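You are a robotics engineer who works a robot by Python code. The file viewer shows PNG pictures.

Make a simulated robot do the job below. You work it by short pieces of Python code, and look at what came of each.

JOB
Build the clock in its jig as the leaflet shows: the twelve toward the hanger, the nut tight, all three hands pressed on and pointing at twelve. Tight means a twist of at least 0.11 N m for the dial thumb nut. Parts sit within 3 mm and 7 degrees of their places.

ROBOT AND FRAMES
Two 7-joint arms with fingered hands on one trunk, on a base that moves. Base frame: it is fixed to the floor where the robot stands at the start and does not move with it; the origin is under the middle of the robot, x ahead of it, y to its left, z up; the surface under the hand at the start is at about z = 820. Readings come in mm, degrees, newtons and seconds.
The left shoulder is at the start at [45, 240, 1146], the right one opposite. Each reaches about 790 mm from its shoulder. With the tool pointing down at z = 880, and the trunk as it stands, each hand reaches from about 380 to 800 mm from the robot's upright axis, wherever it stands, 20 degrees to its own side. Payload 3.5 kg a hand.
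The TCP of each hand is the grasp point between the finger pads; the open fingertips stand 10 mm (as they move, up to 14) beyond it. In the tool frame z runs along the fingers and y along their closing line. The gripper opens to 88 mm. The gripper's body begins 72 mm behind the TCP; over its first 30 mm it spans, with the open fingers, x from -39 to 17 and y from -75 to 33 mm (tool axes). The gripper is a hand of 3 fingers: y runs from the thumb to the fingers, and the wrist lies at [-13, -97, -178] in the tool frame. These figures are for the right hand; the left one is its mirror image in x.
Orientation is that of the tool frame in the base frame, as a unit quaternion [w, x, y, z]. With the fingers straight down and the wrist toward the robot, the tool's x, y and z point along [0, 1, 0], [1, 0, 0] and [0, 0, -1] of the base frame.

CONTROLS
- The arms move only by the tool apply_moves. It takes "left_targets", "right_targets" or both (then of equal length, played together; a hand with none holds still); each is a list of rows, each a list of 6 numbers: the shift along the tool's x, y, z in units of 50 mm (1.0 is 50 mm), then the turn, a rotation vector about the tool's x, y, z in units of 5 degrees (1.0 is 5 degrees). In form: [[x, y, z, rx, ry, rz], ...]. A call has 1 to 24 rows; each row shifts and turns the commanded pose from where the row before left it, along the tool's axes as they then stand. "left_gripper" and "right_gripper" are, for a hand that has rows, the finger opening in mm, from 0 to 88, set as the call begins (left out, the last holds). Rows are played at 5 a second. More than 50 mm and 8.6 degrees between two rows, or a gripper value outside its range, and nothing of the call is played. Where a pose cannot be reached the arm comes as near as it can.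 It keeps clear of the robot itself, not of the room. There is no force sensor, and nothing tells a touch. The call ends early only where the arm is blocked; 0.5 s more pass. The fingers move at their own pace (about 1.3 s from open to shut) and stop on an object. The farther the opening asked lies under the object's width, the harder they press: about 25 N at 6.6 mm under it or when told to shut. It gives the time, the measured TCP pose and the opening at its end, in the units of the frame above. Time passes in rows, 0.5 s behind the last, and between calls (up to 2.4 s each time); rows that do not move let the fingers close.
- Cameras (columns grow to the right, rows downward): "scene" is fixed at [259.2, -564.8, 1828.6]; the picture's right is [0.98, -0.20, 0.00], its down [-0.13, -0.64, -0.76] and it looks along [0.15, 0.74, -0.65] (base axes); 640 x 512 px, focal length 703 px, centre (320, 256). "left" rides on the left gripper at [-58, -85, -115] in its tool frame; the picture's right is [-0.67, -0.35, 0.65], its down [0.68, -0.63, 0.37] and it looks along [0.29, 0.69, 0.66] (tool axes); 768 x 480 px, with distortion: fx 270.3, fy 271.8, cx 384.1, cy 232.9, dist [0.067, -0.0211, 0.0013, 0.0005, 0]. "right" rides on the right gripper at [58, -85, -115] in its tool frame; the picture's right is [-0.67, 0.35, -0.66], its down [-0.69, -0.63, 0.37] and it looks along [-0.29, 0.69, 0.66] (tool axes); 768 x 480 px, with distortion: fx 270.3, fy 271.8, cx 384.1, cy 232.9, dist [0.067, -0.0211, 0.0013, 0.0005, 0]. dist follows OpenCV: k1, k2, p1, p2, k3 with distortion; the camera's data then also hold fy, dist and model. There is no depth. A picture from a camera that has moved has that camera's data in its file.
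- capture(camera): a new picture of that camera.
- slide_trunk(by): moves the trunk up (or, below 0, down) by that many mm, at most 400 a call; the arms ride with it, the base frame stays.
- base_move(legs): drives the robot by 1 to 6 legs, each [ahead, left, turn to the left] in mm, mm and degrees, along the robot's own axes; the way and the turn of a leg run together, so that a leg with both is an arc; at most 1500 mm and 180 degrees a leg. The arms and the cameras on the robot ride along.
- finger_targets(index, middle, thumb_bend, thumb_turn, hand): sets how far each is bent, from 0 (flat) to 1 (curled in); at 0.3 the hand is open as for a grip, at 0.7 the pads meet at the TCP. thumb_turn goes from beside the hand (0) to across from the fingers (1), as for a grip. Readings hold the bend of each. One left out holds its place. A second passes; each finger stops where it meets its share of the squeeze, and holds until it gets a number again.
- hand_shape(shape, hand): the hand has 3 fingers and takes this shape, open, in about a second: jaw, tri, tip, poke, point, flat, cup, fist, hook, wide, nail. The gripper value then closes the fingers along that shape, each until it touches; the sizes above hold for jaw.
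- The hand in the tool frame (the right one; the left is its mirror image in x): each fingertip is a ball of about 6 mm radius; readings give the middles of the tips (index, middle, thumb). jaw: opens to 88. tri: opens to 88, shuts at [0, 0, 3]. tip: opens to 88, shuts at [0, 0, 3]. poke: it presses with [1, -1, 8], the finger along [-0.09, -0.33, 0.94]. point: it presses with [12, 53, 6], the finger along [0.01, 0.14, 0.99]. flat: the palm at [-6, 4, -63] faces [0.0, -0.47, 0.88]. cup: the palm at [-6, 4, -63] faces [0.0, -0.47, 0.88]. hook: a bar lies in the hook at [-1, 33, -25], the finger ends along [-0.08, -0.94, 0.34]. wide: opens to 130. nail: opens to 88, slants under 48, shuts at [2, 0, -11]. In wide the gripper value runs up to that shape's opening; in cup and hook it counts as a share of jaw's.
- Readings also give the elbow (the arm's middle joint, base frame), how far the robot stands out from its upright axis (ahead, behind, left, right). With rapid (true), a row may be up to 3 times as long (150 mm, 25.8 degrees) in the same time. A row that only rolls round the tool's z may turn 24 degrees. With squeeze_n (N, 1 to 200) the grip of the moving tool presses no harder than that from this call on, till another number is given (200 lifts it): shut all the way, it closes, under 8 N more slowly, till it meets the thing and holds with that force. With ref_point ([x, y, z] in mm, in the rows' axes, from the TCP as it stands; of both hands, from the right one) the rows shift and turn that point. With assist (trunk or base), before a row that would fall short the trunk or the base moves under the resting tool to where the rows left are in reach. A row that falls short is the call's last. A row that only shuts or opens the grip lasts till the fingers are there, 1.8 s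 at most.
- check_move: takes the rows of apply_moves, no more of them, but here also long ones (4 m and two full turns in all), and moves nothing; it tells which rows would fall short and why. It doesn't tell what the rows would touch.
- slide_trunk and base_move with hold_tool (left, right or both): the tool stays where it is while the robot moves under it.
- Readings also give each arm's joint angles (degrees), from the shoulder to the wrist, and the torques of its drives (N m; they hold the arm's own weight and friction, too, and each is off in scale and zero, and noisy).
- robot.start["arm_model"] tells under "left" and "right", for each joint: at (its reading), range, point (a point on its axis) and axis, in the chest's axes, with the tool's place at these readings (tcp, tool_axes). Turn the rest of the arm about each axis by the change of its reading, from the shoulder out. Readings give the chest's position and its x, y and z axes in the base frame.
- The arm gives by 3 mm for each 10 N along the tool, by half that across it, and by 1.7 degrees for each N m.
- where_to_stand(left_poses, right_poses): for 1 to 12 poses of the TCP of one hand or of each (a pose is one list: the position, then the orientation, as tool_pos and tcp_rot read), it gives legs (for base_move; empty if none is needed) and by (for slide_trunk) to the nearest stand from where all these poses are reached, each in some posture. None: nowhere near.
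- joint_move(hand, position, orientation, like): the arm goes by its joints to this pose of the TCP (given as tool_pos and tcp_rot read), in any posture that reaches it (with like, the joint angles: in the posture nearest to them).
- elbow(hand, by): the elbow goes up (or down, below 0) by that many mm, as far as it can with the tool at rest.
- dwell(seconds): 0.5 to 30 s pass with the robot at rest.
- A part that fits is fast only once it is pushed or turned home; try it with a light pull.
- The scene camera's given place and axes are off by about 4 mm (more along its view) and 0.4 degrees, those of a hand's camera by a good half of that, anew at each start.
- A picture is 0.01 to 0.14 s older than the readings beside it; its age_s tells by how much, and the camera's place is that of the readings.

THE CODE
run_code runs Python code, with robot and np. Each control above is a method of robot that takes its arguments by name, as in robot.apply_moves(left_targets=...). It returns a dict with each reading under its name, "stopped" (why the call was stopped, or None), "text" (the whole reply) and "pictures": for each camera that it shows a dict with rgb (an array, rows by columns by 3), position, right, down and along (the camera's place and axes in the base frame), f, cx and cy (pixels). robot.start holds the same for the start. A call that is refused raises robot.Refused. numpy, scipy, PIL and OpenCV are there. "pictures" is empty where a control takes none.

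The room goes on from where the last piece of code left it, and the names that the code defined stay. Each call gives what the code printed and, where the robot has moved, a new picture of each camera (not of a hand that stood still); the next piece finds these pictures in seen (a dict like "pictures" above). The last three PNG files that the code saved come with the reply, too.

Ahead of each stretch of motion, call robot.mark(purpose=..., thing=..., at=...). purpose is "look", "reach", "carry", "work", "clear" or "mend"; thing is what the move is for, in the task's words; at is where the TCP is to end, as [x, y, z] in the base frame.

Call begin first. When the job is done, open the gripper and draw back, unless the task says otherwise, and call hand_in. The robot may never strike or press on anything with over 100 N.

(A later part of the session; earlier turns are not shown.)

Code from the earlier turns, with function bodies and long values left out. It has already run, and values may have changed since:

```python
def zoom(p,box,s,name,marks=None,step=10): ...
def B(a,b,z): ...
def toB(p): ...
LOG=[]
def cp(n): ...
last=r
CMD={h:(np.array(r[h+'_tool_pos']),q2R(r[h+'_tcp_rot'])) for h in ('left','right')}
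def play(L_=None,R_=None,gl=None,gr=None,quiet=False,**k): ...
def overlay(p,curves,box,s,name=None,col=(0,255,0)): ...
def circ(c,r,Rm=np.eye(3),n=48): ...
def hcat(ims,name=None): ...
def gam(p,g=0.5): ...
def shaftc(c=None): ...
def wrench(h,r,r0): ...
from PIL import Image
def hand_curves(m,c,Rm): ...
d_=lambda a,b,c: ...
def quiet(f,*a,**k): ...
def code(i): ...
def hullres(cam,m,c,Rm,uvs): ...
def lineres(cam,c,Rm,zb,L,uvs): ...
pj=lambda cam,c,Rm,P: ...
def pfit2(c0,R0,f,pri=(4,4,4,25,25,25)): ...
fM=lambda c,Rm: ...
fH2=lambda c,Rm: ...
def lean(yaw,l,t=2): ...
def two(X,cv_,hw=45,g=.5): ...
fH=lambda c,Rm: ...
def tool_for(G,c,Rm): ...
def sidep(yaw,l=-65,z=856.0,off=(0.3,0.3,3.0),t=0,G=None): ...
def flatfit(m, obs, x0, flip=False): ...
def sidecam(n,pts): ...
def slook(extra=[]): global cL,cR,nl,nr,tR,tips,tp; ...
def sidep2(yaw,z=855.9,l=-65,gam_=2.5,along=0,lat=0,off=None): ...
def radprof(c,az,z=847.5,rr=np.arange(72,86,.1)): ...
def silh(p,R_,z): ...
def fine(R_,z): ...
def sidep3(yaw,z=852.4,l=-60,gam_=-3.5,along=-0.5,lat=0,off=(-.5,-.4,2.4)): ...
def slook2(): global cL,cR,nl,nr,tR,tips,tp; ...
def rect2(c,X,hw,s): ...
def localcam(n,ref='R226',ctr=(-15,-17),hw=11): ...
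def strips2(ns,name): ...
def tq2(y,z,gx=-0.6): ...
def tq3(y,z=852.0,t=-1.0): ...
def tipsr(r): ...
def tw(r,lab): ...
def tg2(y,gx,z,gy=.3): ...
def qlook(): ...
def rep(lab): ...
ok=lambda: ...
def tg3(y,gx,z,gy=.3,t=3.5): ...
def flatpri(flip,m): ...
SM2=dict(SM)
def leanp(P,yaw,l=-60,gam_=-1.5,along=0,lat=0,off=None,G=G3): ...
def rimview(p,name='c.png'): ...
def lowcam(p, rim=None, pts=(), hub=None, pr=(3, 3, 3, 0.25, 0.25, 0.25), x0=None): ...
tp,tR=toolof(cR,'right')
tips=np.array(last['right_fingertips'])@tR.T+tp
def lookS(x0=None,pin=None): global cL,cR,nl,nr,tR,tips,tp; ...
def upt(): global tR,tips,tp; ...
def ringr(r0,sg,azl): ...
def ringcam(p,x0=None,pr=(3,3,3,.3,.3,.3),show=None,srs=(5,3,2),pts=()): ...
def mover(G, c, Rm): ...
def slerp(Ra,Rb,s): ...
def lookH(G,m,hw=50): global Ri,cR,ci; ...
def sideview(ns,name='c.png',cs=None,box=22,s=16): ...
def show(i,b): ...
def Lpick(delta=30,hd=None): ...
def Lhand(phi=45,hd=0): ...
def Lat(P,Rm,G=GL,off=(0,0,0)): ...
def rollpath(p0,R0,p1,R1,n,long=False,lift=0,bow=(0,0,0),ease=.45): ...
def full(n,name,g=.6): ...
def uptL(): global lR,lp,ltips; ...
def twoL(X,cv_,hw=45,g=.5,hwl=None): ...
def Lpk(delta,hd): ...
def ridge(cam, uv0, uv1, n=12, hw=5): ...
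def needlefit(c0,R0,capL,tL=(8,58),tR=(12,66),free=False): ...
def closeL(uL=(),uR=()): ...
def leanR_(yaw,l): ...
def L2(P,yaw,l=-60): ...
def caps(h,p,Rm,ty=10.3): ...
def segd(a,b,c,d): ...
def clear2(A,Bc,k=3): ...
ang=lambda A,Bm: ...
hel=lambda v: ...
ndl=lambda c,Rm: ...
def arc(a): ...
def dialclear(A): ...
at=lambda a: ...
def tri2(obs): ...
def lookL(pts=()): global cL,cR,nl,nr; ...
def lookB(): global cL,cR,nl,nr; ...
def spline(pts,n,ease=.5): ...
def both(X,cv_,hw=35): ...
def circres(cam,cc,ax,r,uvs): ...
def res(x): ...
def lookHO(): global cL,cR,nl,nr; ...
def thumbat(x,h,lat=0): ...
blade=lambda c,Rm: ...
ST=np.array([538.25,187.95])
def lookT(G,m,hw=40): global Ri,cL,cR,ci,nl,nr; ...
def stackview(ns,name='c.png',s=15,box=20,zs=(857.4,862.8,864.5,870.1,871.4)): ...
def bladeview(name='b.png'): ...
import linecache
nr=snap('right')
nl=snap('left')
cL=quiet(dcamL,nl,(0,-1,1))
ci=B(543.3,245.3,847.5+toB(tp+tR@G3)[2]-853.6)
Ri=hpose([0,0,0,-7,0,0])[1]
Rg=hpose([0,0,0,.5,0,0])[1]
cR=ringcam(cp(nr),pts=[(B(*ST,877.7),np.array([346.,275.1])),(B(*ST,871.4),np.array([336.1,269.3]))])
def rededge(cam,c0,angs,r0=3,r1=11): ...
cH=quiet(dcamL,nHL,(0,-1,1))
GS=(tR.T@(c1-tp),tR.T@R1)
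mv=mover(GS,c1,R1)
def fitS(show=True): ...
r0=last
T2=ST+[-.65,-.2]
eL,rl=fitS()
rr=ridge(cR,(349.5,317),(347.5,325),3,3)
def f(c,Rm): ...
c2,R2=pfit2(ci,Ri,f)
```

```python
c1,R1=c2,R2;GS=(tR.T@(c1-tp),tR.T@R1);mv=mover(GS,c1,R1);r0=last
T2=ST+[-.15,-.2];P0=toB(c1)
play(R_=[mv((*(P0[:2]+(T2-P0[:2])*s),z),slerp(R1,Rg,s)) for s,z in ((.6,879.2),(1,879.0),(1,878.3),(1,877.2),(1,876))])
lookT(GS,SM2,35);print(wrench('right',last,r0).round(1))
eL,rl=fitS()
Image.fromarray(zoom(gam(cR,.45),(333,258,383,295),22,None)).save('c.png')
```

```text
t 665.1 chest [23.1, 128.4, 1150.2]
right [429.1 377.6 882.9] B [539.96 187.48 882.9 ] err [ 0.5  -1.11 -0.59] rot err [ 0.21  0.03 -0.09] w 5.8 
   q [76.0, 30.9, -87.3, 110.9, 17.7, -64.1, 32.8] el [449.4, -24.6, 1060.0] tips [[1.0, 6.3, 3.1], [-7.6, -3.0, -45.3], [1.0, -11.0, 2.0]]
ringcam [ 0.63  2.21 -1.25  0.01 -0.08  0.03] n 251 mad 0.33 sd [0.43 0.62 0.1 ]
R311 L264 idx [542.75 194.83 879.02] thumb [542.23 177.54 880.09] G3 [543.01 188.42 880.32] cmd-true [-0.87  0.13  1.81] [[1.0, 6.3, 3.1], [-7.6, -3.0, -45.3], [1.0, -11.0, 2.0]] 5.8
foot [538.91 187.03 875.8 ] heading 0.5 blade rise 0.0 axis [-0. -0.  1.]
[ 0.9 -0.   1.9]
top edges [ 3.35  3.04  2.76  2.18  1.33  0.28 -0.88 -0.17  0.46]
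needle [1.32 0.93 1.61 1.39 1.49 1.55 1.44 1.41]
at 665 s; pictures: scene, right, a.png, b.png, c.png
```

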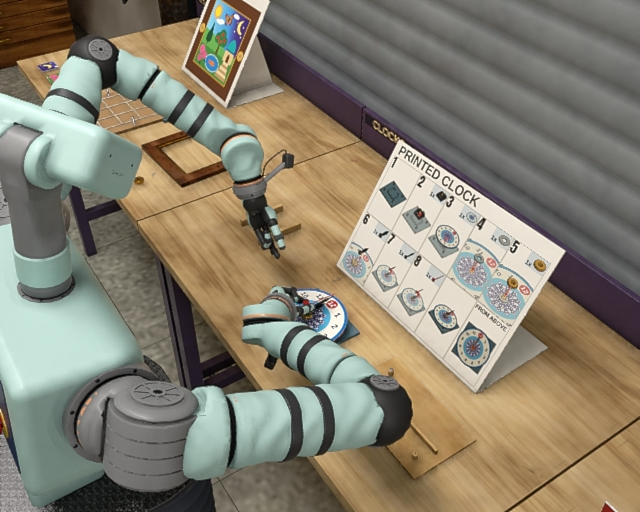

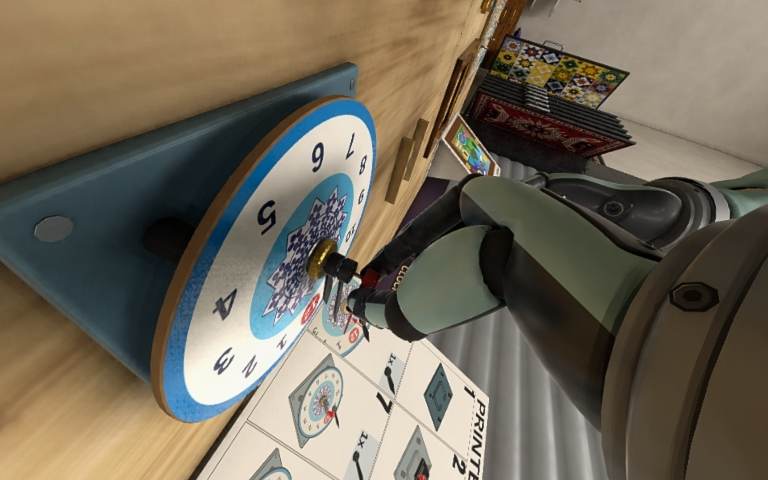

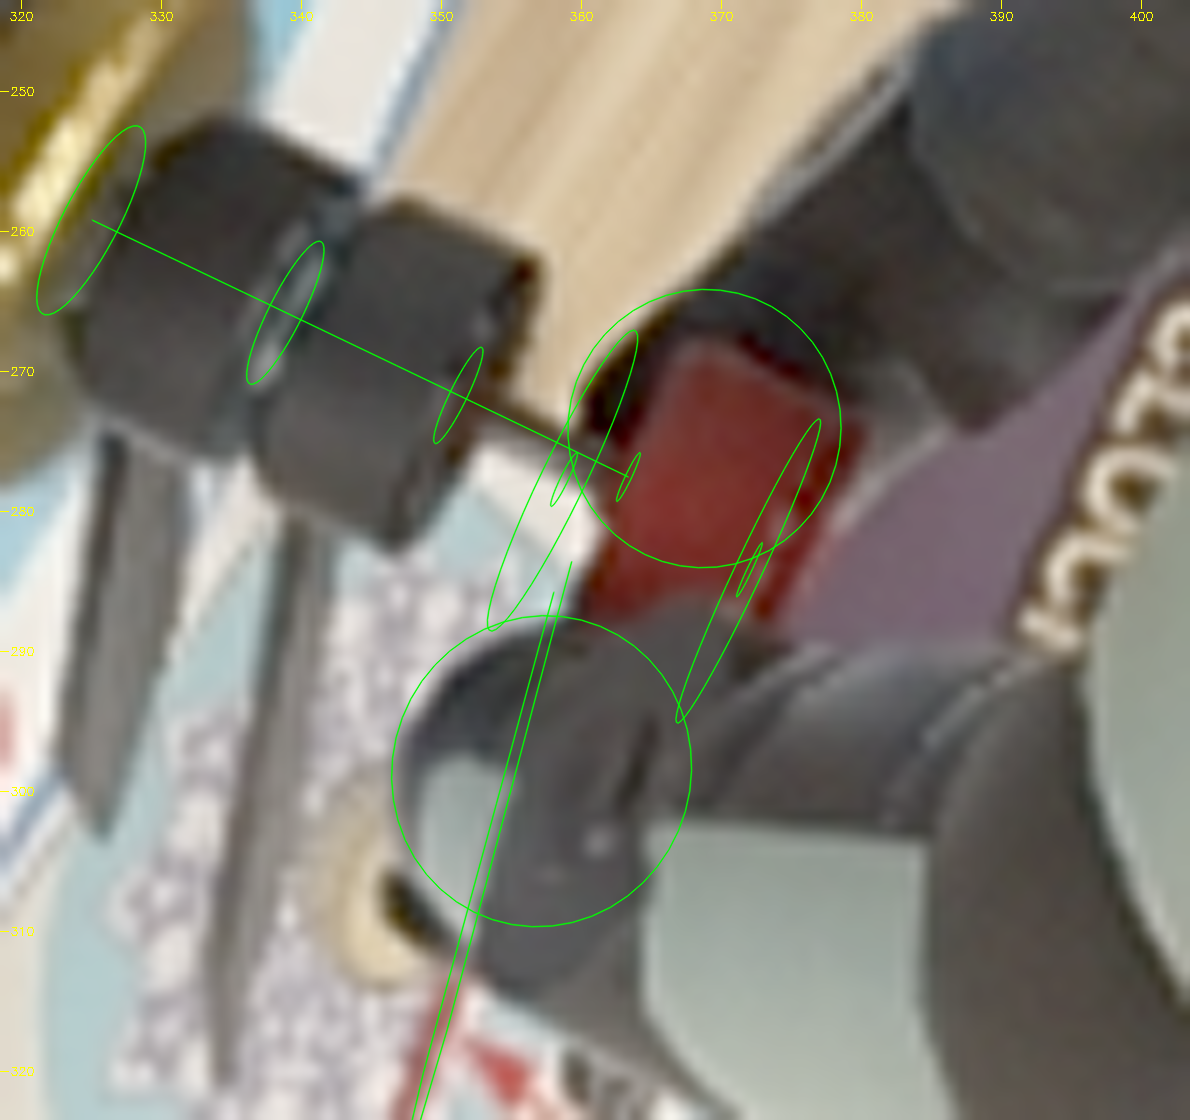

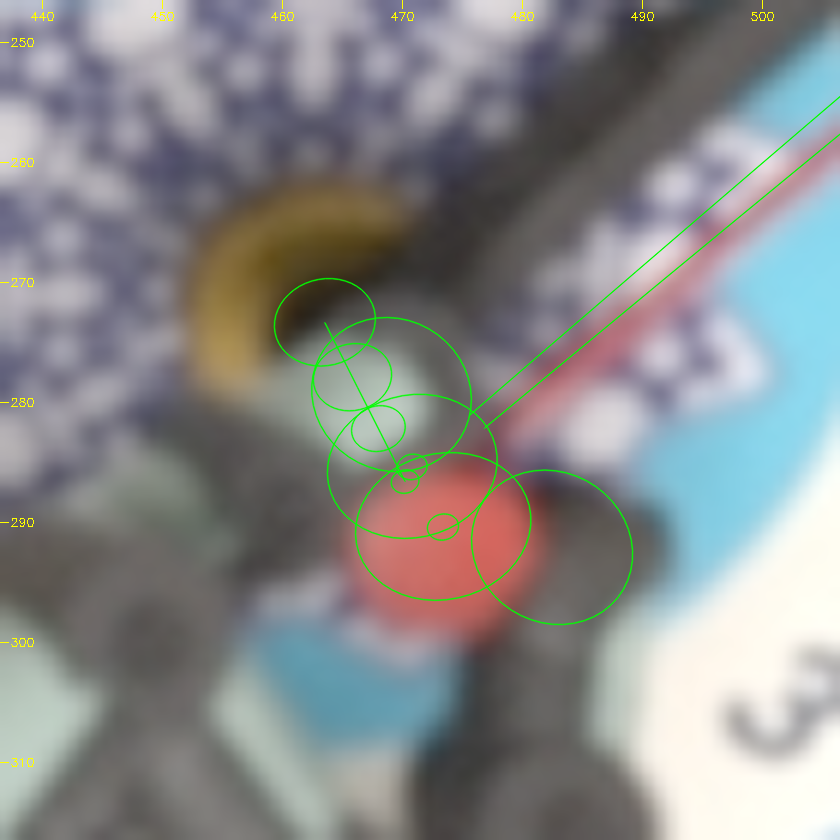

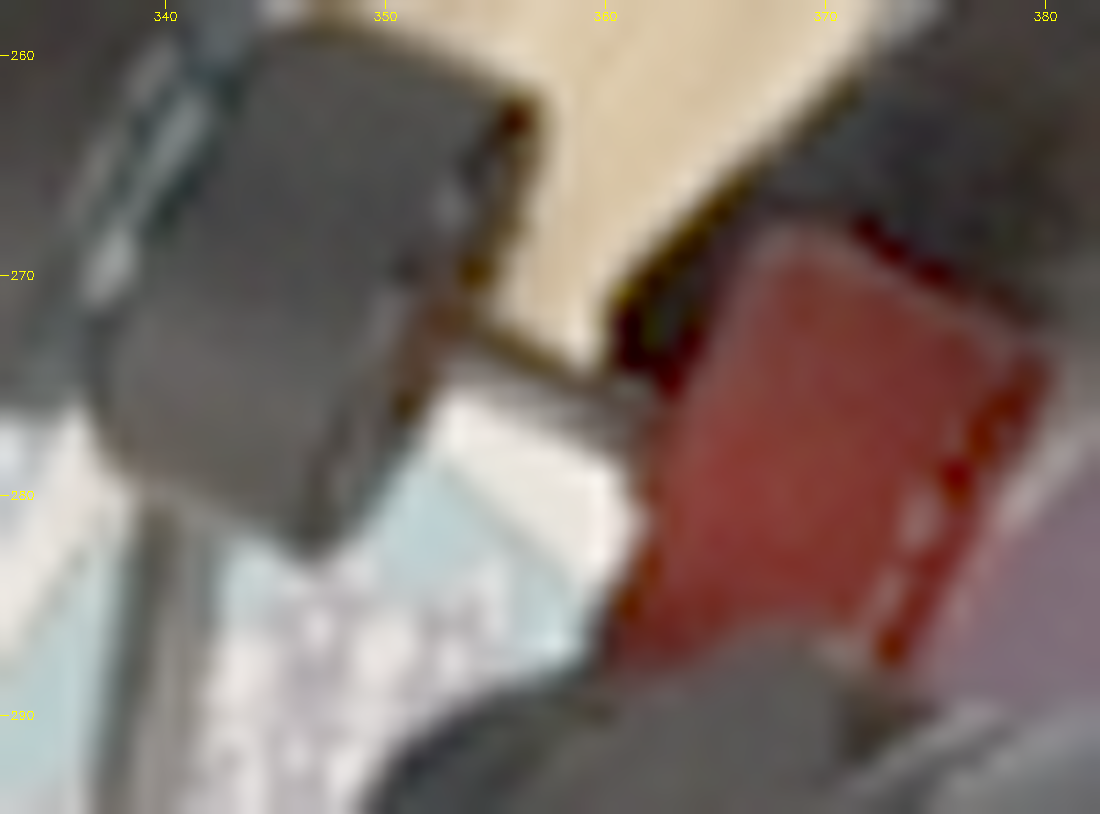

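```python
nX,nXL=nr,nl
ids=[]
for i in range(1,560):
    try:s=linecache.getlines('code%d'%i);s=''.join(s)
    except Exception: continue
    if 'second hand' in s and 'mark' in s: ids.append((i,[l[:150] for l in s.split('\n') if 'robot.mark' in l]))
for x in ids:print(x)
Image.fromarray(zoom(gam(cR,.45),(330,305,370,345),18,None)).save('a.png')
Image.fromarray(overlay(gam(cL,.7),hand_curves(SM2,ci,Ri)[:1],(480,215,560,290),11)).save('b.png')
Image.fromarray(zoom(gam(cL,.8),(455,275,490,308),26,None,marks=eL)).save('c.png')
```

```text
(286, ["robot.mark(purpose='reach',thing='second hand',at=list(pre[0]-[0,0,16]))"])
(292, ["robot.mark(purpose='reach',thing='second hand',at=list(Rs[-1][0]))"])
(295, ["robot.mark(purpose='carry',thing='second hand',at=list(B(538.6,187.5,888)))"])
(298, ["robot.mark(purpose='carry',thing='second hand',at=list(Rs[-1][0]-[0,0,11]))"])
(309, ["robot.mark(purpose='work',thing='second hand',at=list(Rs[-1][0]-[0,0,2]))"])
(319, ["robot.mark(purpose='clear',thing='second hand',at=list(pQ-fQ*75))"])
(413, ['robot.mark(purpose="mend",thing="second hand (lies loose on the lifted hubs)",at=[float(v) for v in PNd])'])
(506, ["robot.mark(purpose='mend',thing='second hand (fallen on the dial), pick it up by its needle',at=list(pPre))"])
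(508, ["robot.mark(purpose='mend',thing='second hand (fallen on the dial), pick it up by its needle',at=list(pk[0]))"])
(514, ["robot.mark(purpose='mend',thing='second hand (regrip its needle)',at=list(pk[0]))"])
(525, ["robot.mark(purpose='mend',thing='second hand (swing its needle aside, to pinch the cap)',at=list(back[-1][0]))"])
(527, ["    robot.mark(purpose='mend',thing='second hand (swing its needle aside, to pinch the cap)',at=list(ps[-1][0]))"])
(529, ["robot.mark(purpose='mend',thing='second hand (pinch its cap)',at=list(L2((*capB[:2],852.6),YL,-57)[0]))"])
(541, ["robot.mark(purpose='reach',thing='minute hand (the left holds the second hand aside)',at=list(leanp((*MB,852.5),YM)[0]))"])
(546, ["robot.mark(purpose='mend',thing='second hand (take it over from the left hand, right way up)',at=list(pT))"])
(553, ["robot.mark(purpose='mend',thing='second hand (tip it upright)',at=list(thumbat(-4,15.5)[0]))"])
at 665 s; pictures: a.png, b.png, c.png
```

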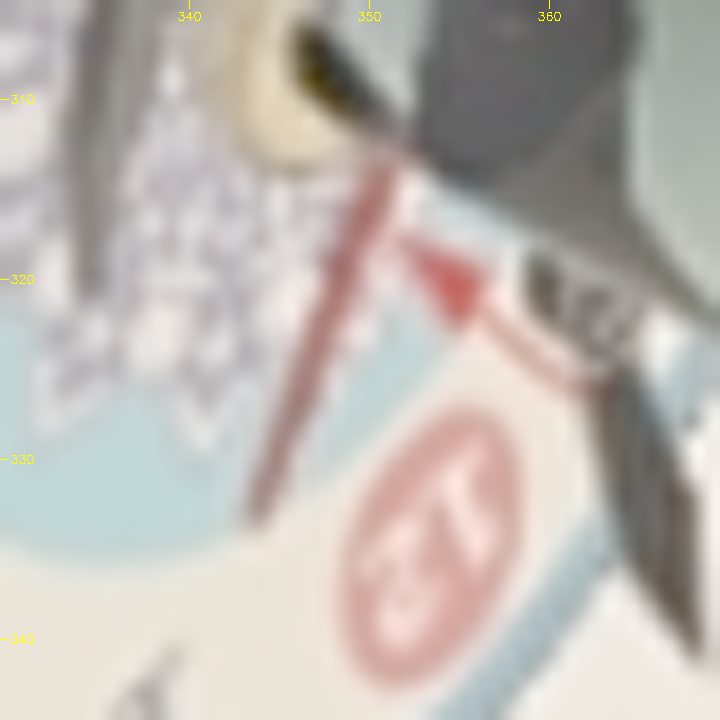

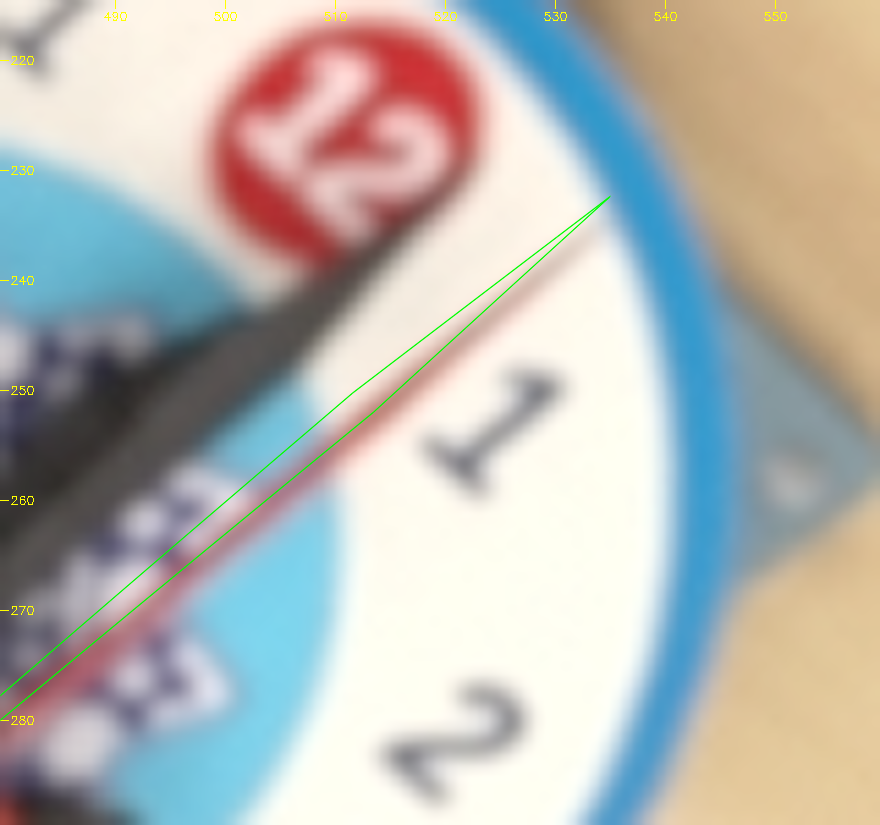

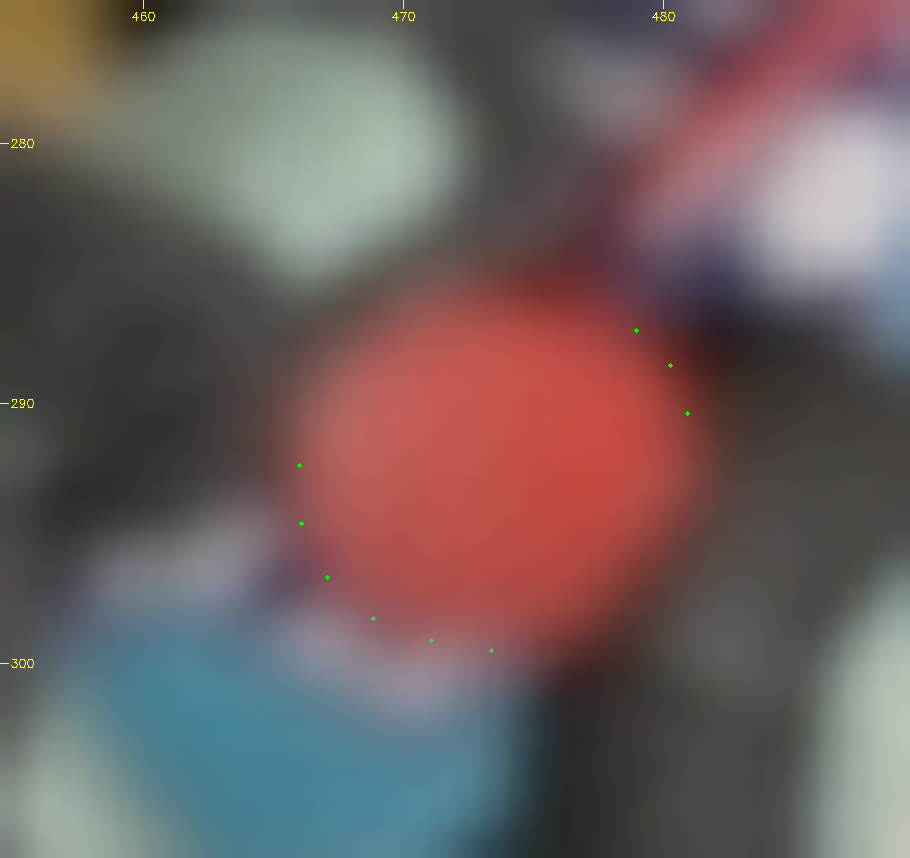

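```python
rr=ridge(cR,(350.3,316),(344.5,331.5),5,3)
eL=rededge(cL,(473.5,292.5),[75,90,105,120,135,150,165,330,345,0,15])
def f(c,Rm):
    return np.r_[hullres(cR,SM2,c,Rm,[(366.5,269),(364.5,273),(361.7,280.5),(359.8,286),(370.5,267.8),(375,270.3),(380.4,274.3),(378,279.5),(374.7,286.5)])/np.array([.6,.6,.4,.5,.5,.5,.8,.5,.5]),
      lineres(cR,c,Rm,.94,62,rr)/.4,(pj(cR,c,Rm,[68,0,.94])-[343.6,334.])/1.,
      (hullres(cL,SM2,c,Rm,eL)-np.array([-.1]*7+[.5]*4))/.4,
      lineres(cL,c,Rm,.94,62,rl)/.4,(pj(cL,c,Rm,[68,0,.94])-[534.3,235.3])/1.]
c2,R2=pfit2(ci+[0,0,3],Ri,f)
print('tips in hub frame',((tips-c2)@R2).round(1))
two(c2+R2[:,0]*3,hand_curves(SM2,c2,R2)+shaftc(ST),hw=35)
```

```text
foot [537.13 186.55 878.1 ] heading -0.7 blade rise -2.8 axis [0.05 0.05 1.  ] 
  sd [0.2 0.3 0.2 3.3 1.4 0.4] res [ 0.5  0.3 -1.2 -1.8  1.8  1.1 -0.4 -1.3 -1.6  0.3  0.5  0.1 -0.2 -0.4 -0.3 -0.3  1.7  1.6  0.7  0.8  0.4 -0.3 -1.   1.6  1.2  0.8  0.  -1.4 -2.3 -0.1 -0.5
 -0.1  0.1  0.2  0.2 -0.9  0. ]
tips in hub frame [[  5.5   8.3   1.6]
 [-32.4  -2.8  32.3]
 [  5.1  -9.    1.8]]
at 665 s; pictures: a.png, b.png
```

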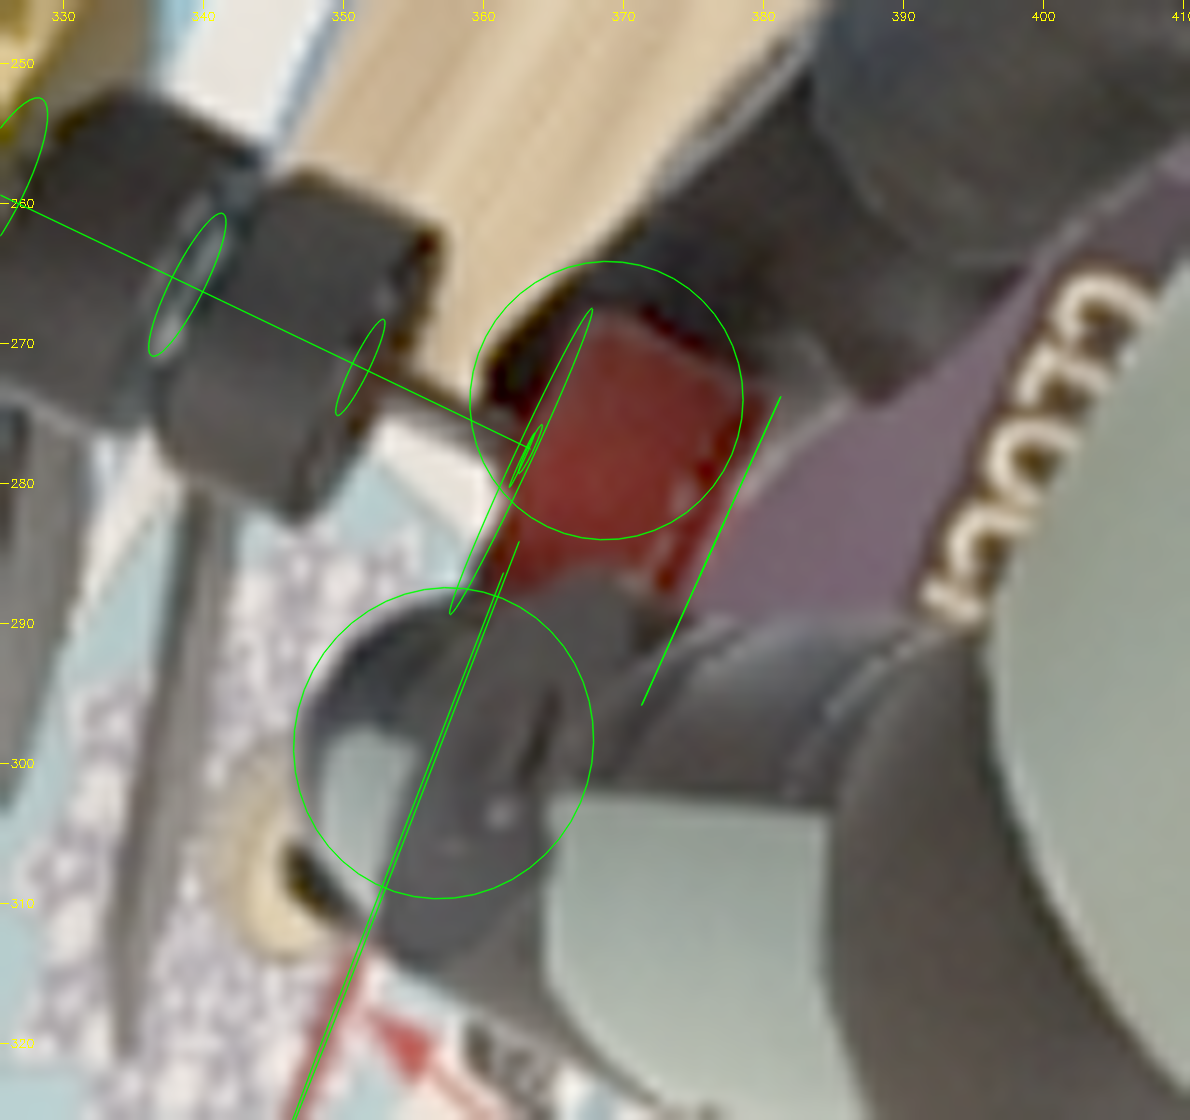

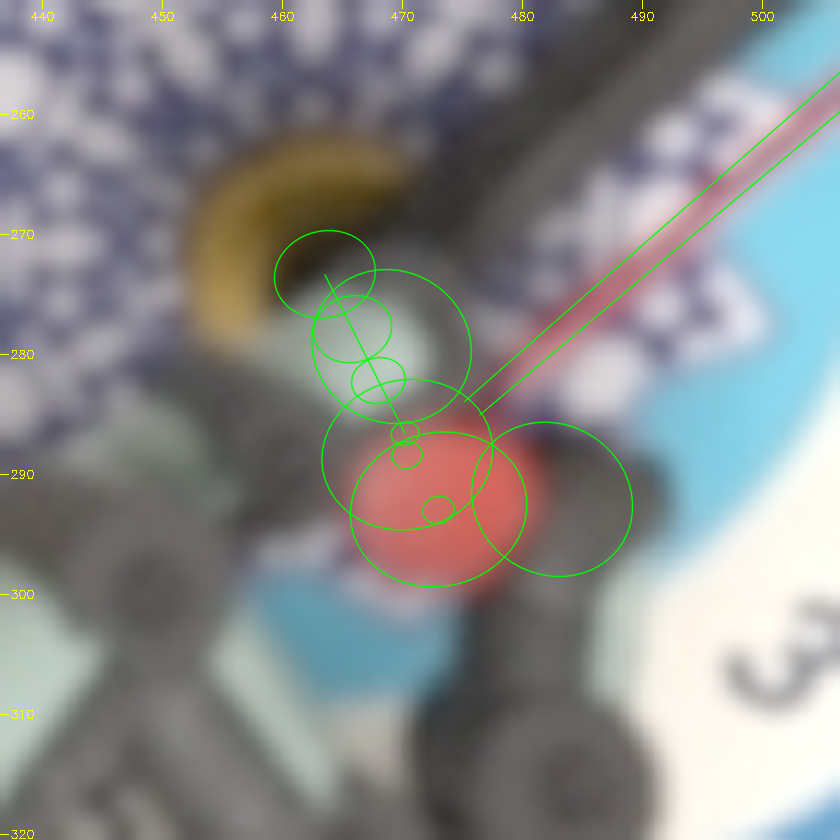

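```python
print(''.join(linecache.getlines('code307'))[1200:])
ims=[]
for n,g_ in (('R309',.5),('R311',.4)):
    c=quiet(ringcam,cp(n));im=c['rgb'].astype(float)
    V=(im[...,0]-im[...,1]*.5-im[...,2]*.5);V=np.clip(V/np.percentile(V[265:290,355:378],95),0,1)*255
    q=dict(c);q['rgb']=np.repeat(V[...,None],3,2).astype(np.uint8)
    ims.append(zoom(q,(345,260,385,295),16,None))
Image.fromarray(hcat(ims)).save('a.png')
Image.fromarray(overlay(gam(cH,.6),[circ(B(*ST,878),1.0),circ(B(*ST,871.4),1.9),circ(B(*ST,870.3),6.1)],(455,270,483,296),32)).save('b.png')
Image.fromarray(zoom(gam(cH,.6),(455,270,483,296),32,None)).save('c.png')
```

```text
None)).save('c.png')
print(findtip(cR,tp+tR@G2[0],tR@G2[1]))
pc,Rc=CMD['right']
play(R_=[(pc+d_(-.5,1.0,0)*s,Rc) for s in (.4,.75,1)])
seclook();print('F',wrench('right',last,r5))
at 665 s; pictures: a.png, b.png, c.png
```

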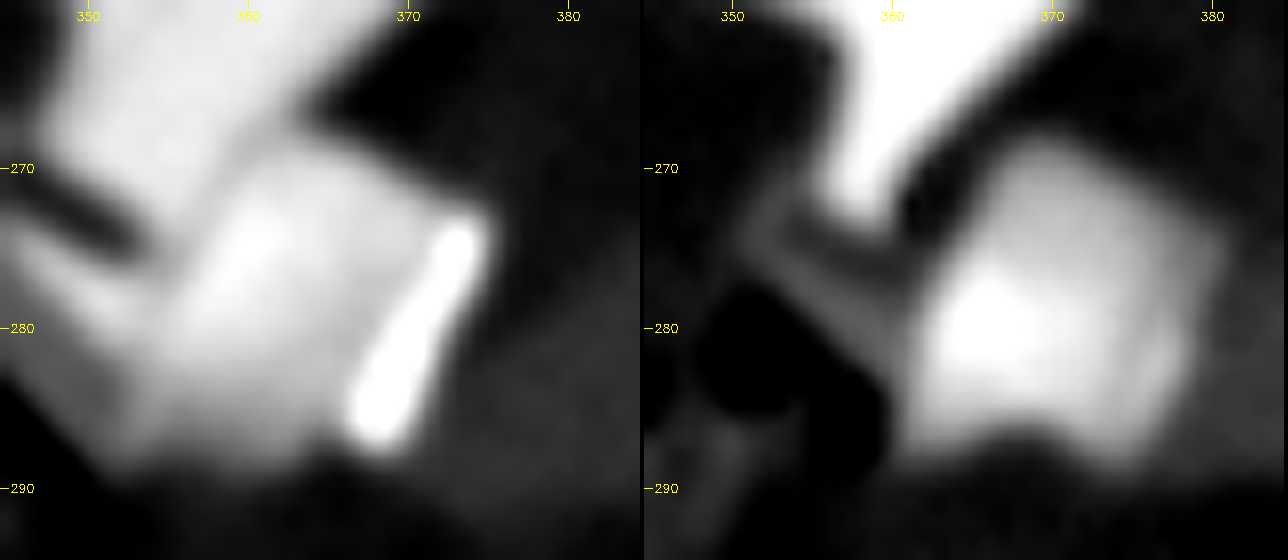

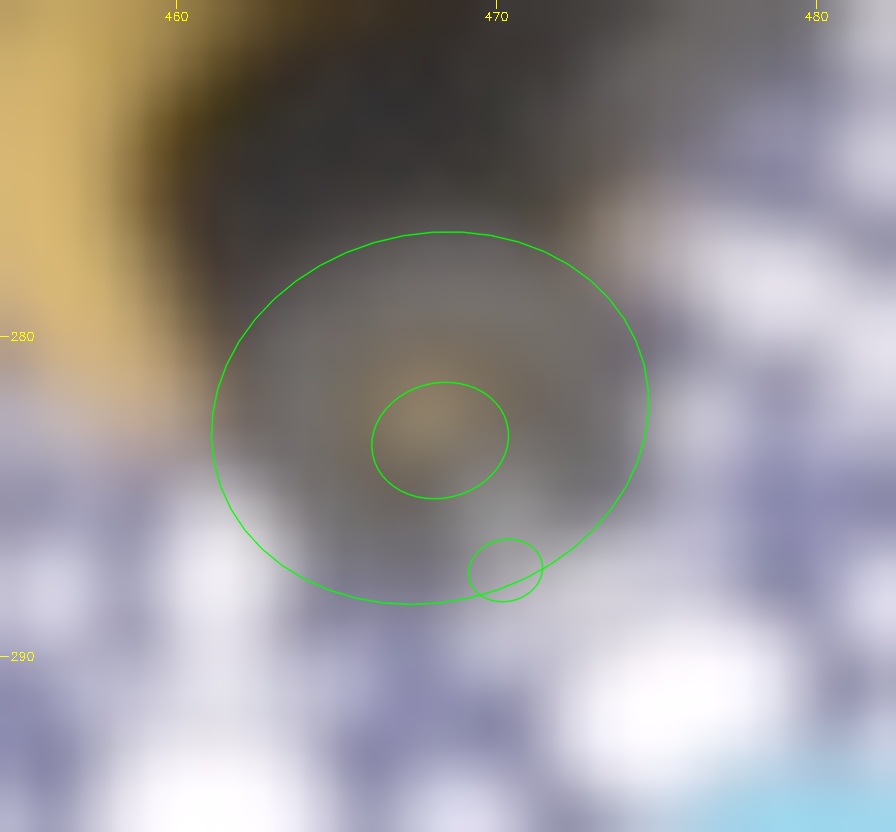

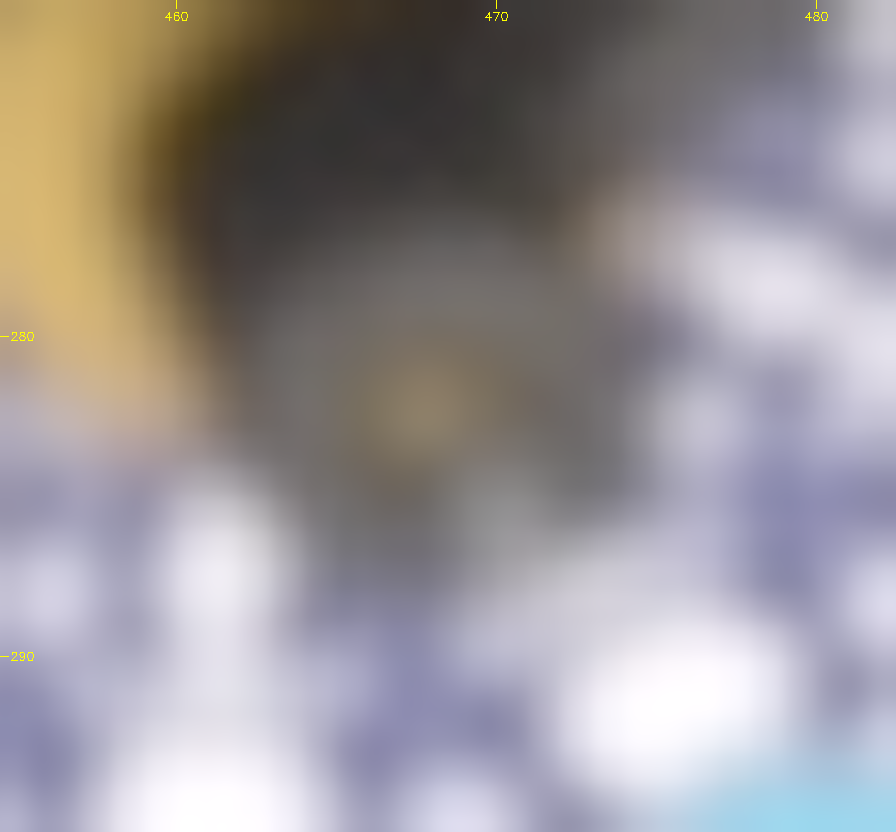

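```python
pc,Rc=CMD['right'];GS=(tR.T@(c2-tp),tR.T@R2)
play(R_=[(pc+d_(1.15,1.0,0)*s,Rc) for s in (.35,.7,1)])
lookT(GS,SM2,35);print(wrench('right',last,r0).round(1))
eL,rl=fitS()
Image.fromarray(zoom(gam(cR,.45),(335,258,385,340),14,None)).save('c.png')
```

```text
t 666.0 chest [23.2, 128.4, 1150.1]
right [430.6 378.6 882.6] B [541.73 187.84 882.6 ] err [ 1.31 -1.47 -0.89] rot err [ 0.14 -0.09 -0.15] w 5.8 
   q [76.1, 30.7, -87.2, 110.6, 17.8, -64.0, 32.6] el [447.8, -18.8, 1062.7] tips [[1.0, 6.3, 3.1], [-7.6, -3.0, -45.3], [1.0, -11.0, 2.0]]
ringcam [-0.24  0.8  -0.86  0.03  0.1   0.02] n 253 mad 0.35 sd [0.42 0.61 0.1 ]
R312 L265 idx [543.7  195.58 878.86] thumb [543.16 178.29 879.94] G3 [543.95 189.17 880.16] cmd-true [-0.66  0.38  1.97] [[1.0, 6.3, 3.1], [-7.6, -3.0, -45.3], [1.0, -11.0, 2.0]] 5.8
foot [538.07 187.31 877.94] heading -0.8 blade rise -2.8 axis [0.05 0.05 1.  ]
[ 0.3 -1.   0.8]
top edges [ 0.96  0.64  0.59  0.45  0.1  -0.31  0.72  0.7   0.58]
needle [-0.22 -0.97 -2.17 -2.06 -2.65 -3.06 -2.97 -2.97]
at 666 s; pictures: scene, a.png, b.png, c.png
```

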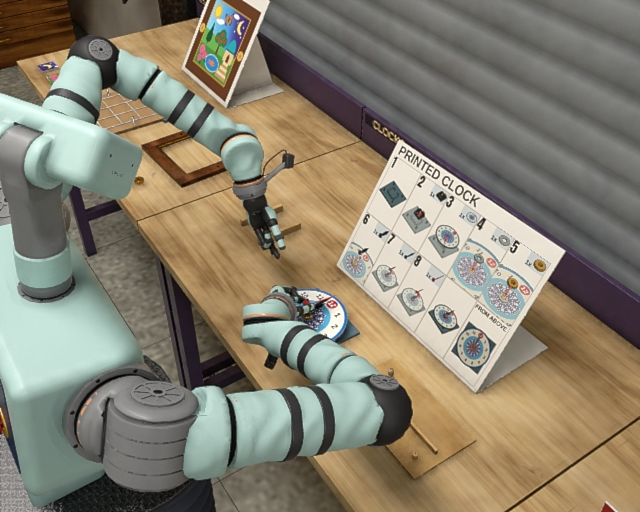

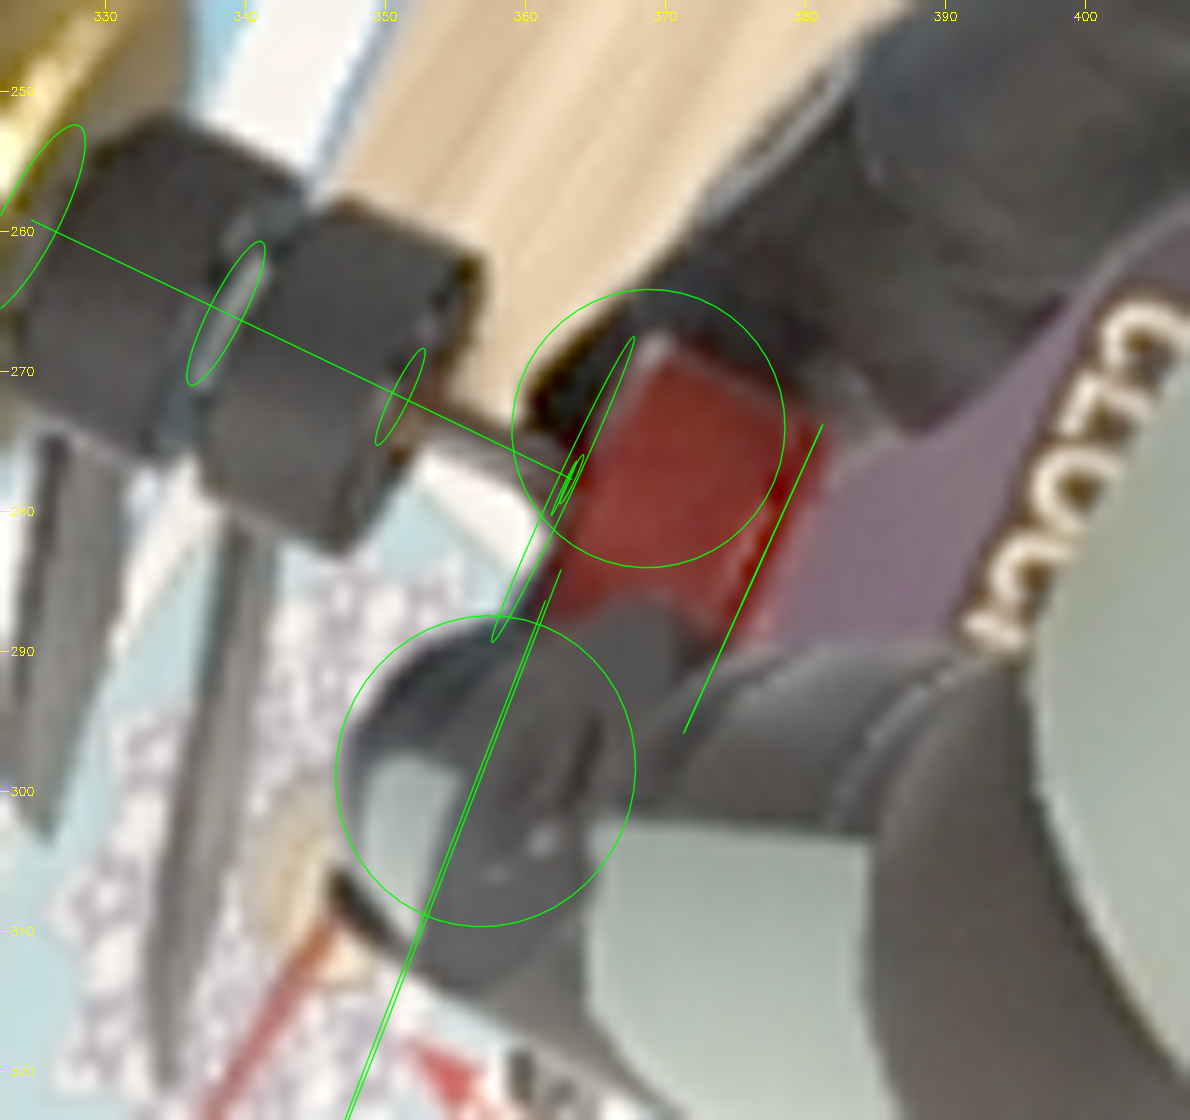

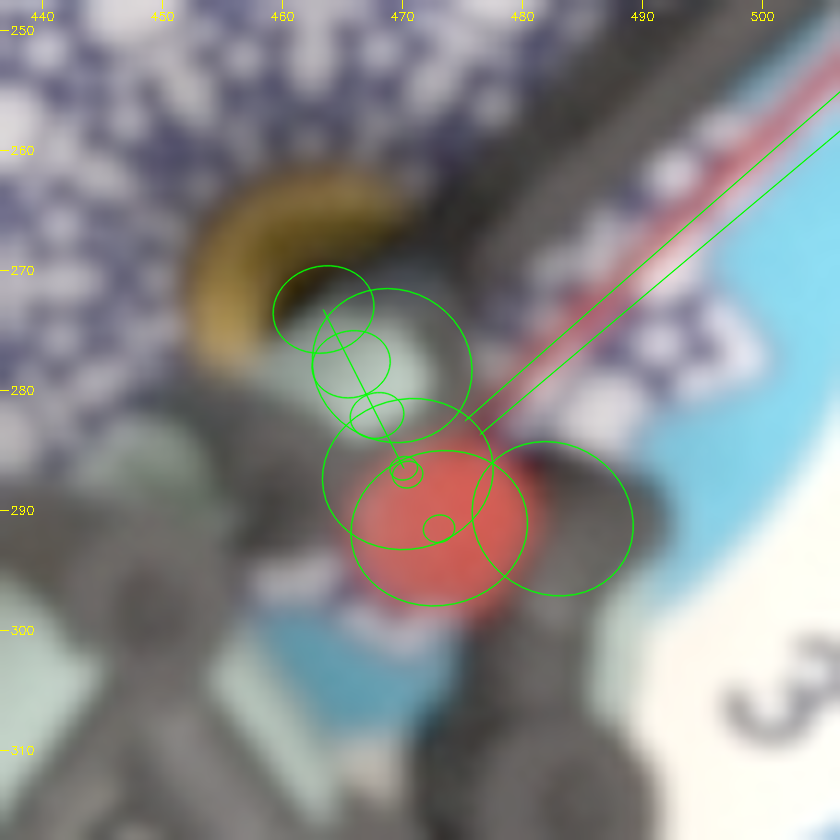

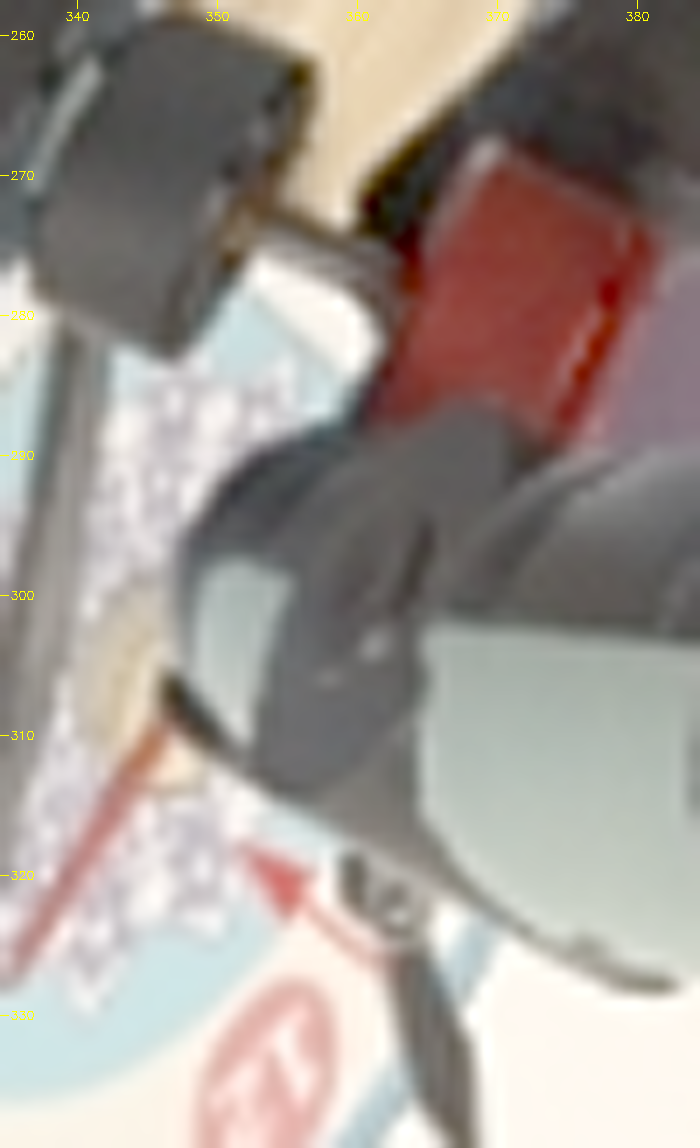

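```python
Image.fromarray(zoom(gam(cR,.45),(325,300,365,340),18,None)).save('a.png')
Image.fromarray(overlay(gam(cL,.7),hand_curves(SM2,ci,Ri)[:1],(470,215,550,300),10)).save('b.png')
Image.fromarray(zoom(gam(cR,.38),(345,258,390,295),24,None)).save('c.png')
```

```text
at 666 s; pictures: a.png, b.png, c.png
```

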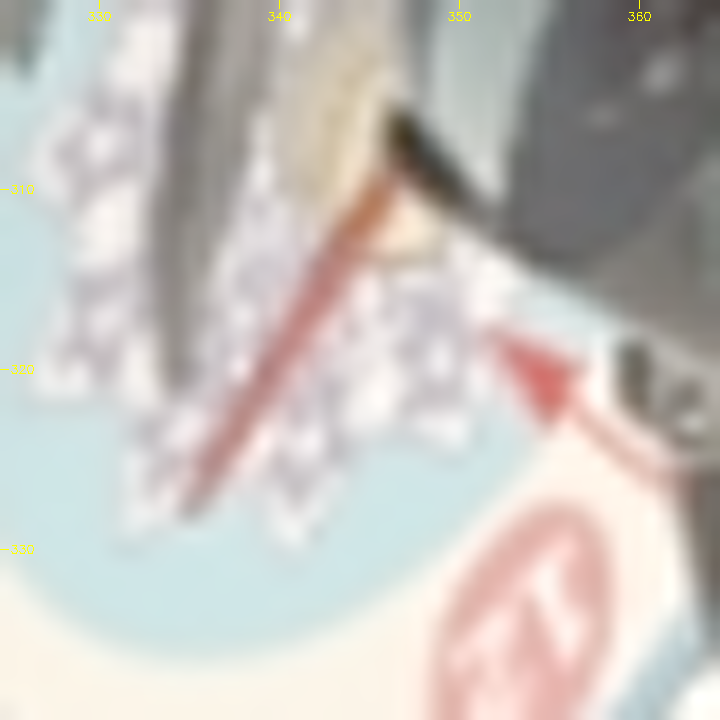

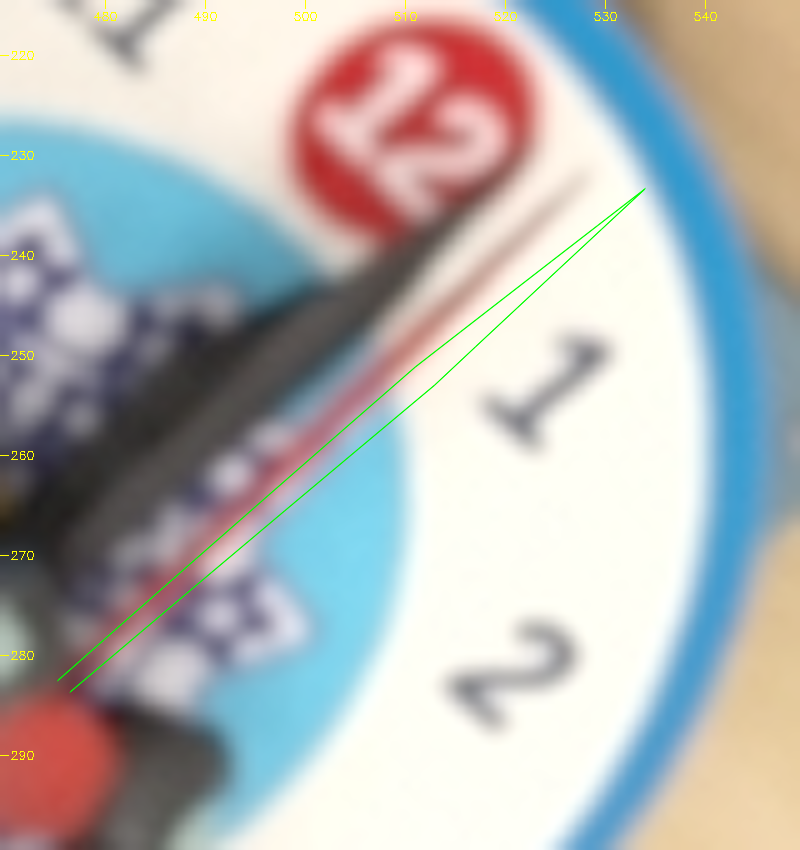

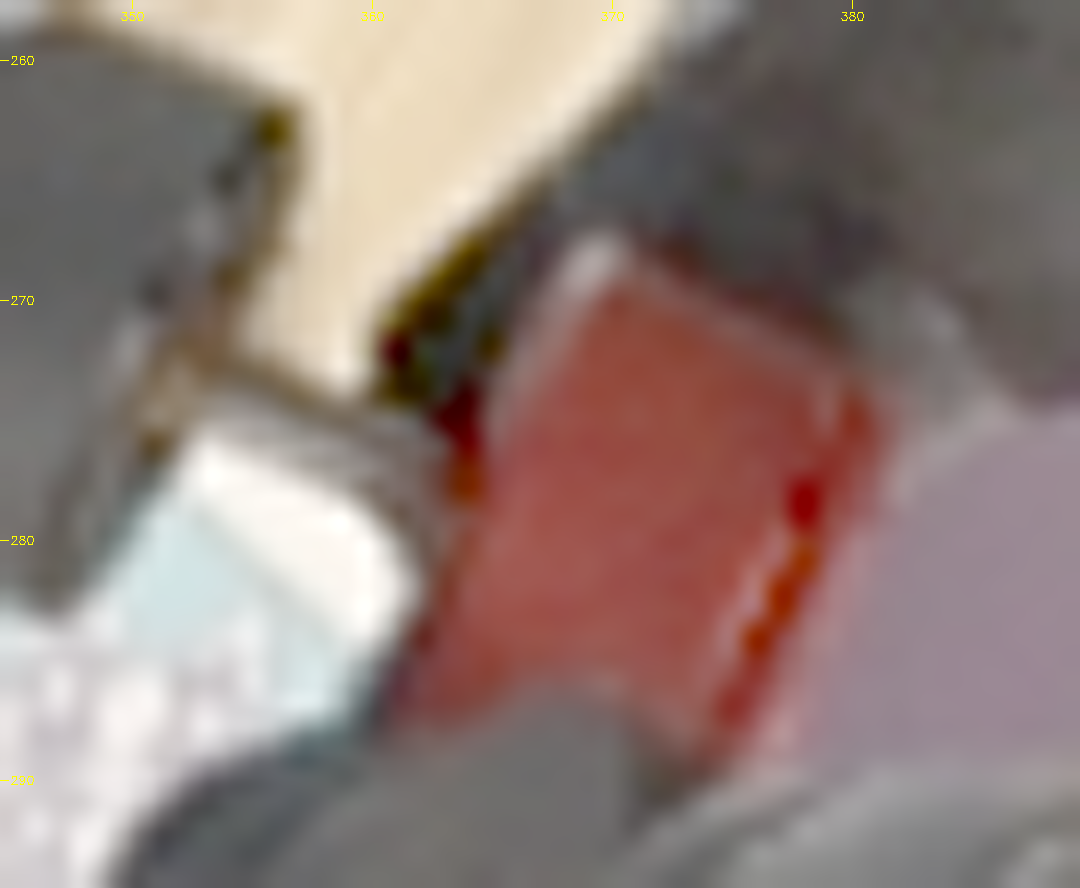

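```python
rr=ridge(cR,(345,311),(336.3,326),5,3)
eL=rededge(cL,(473.5,291.5),[75,90,105,120,135,150,165,330,345,0,15])
rl=np.vstack([ridge(cL,(478,281.5),(481,278.5),2,3),ridge(cL,(498,260.5),(524,235.7),6,3.)]);print(rl.round(1))
def f(c,Rm):
    return np.r_[hullres(cR,SM2,c,Rm,[(368.8,267.3),(365.7,271.7),(362,281.2),(360,286.8),(372.5,268.3),(377.5,271),(382.2,274.8),(380.7,280.5),(377.8,287.5)])/np.array([.6,.6,.6,.6,.5,.5,.8,.6,.6]),
      lineres(cR,c,Rm,.94,62,rr)/.4,(pj(cR,c,Rm,[68,0,.94])-[334.8,328.3])/.7,
      (hullres(cL,SM2,c,Rm,eL)-np.array([-.1]*7+[.5]*4))/.4,
      lineres(cL,c,Rm,.94,62,rl)/.4,(pj(cL,c,Rm,[68,0,.94])-[528.8,231.5])/.7]
c2,R2=pfit2(ci,Ri,f)
print('tips in hub frame',((tips-c2)@R2).round(1),'needle tip',toB(c2+R2@[68.5,0,.94]),'pin tip in hub frame',((B(*ST,877.8)-c2)@R2).round(2))
two(c2+R2[:,0]*3,hand_curves(SM2,c2,R2)+shaftc(ST),hw=35)
```

```text
[[477.8 281.3]
 [480.5 278. ]
 [498.2 260.7]
 [503.4 255.8]
 [508.6 250.8]
 [513.8 245.9]
 [519.  240.8]
 [524.2 235.9]]
foot [537.17 187.18 878.6 ] heading -0.8 blade rise -9.3 axis [0.16 0.11 0.98] 
  sd [0.2 0.3 0.1 2.8 1.1 0.6] res [ 1.4  1.1 -0.4 -0.9  1.1  0.7 -0.1 -0.3  0.1  0.5  0.3  0.1  0.  -0.2 -0.4 -0.1  1.8  1.3  0.3  0.4  0.4 -0.1 -1.7  1.2  1.1  0.6 -0.2  0.2 -0.9 -0.7 -0.2
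 -0.   0.2  0.1  0.3 -1.4  0.9]
tips in hub frame [[  6.3   8.3   2.2]
 [-34.9  -4.2  27.7]
 [  5.8  -9.    1.4]] needle tip [604.91 186.3  868.41] pin tip in hub frame [ 1.18  0.84 -0.52]
at 666 s; pictures: a.png, b.png
```

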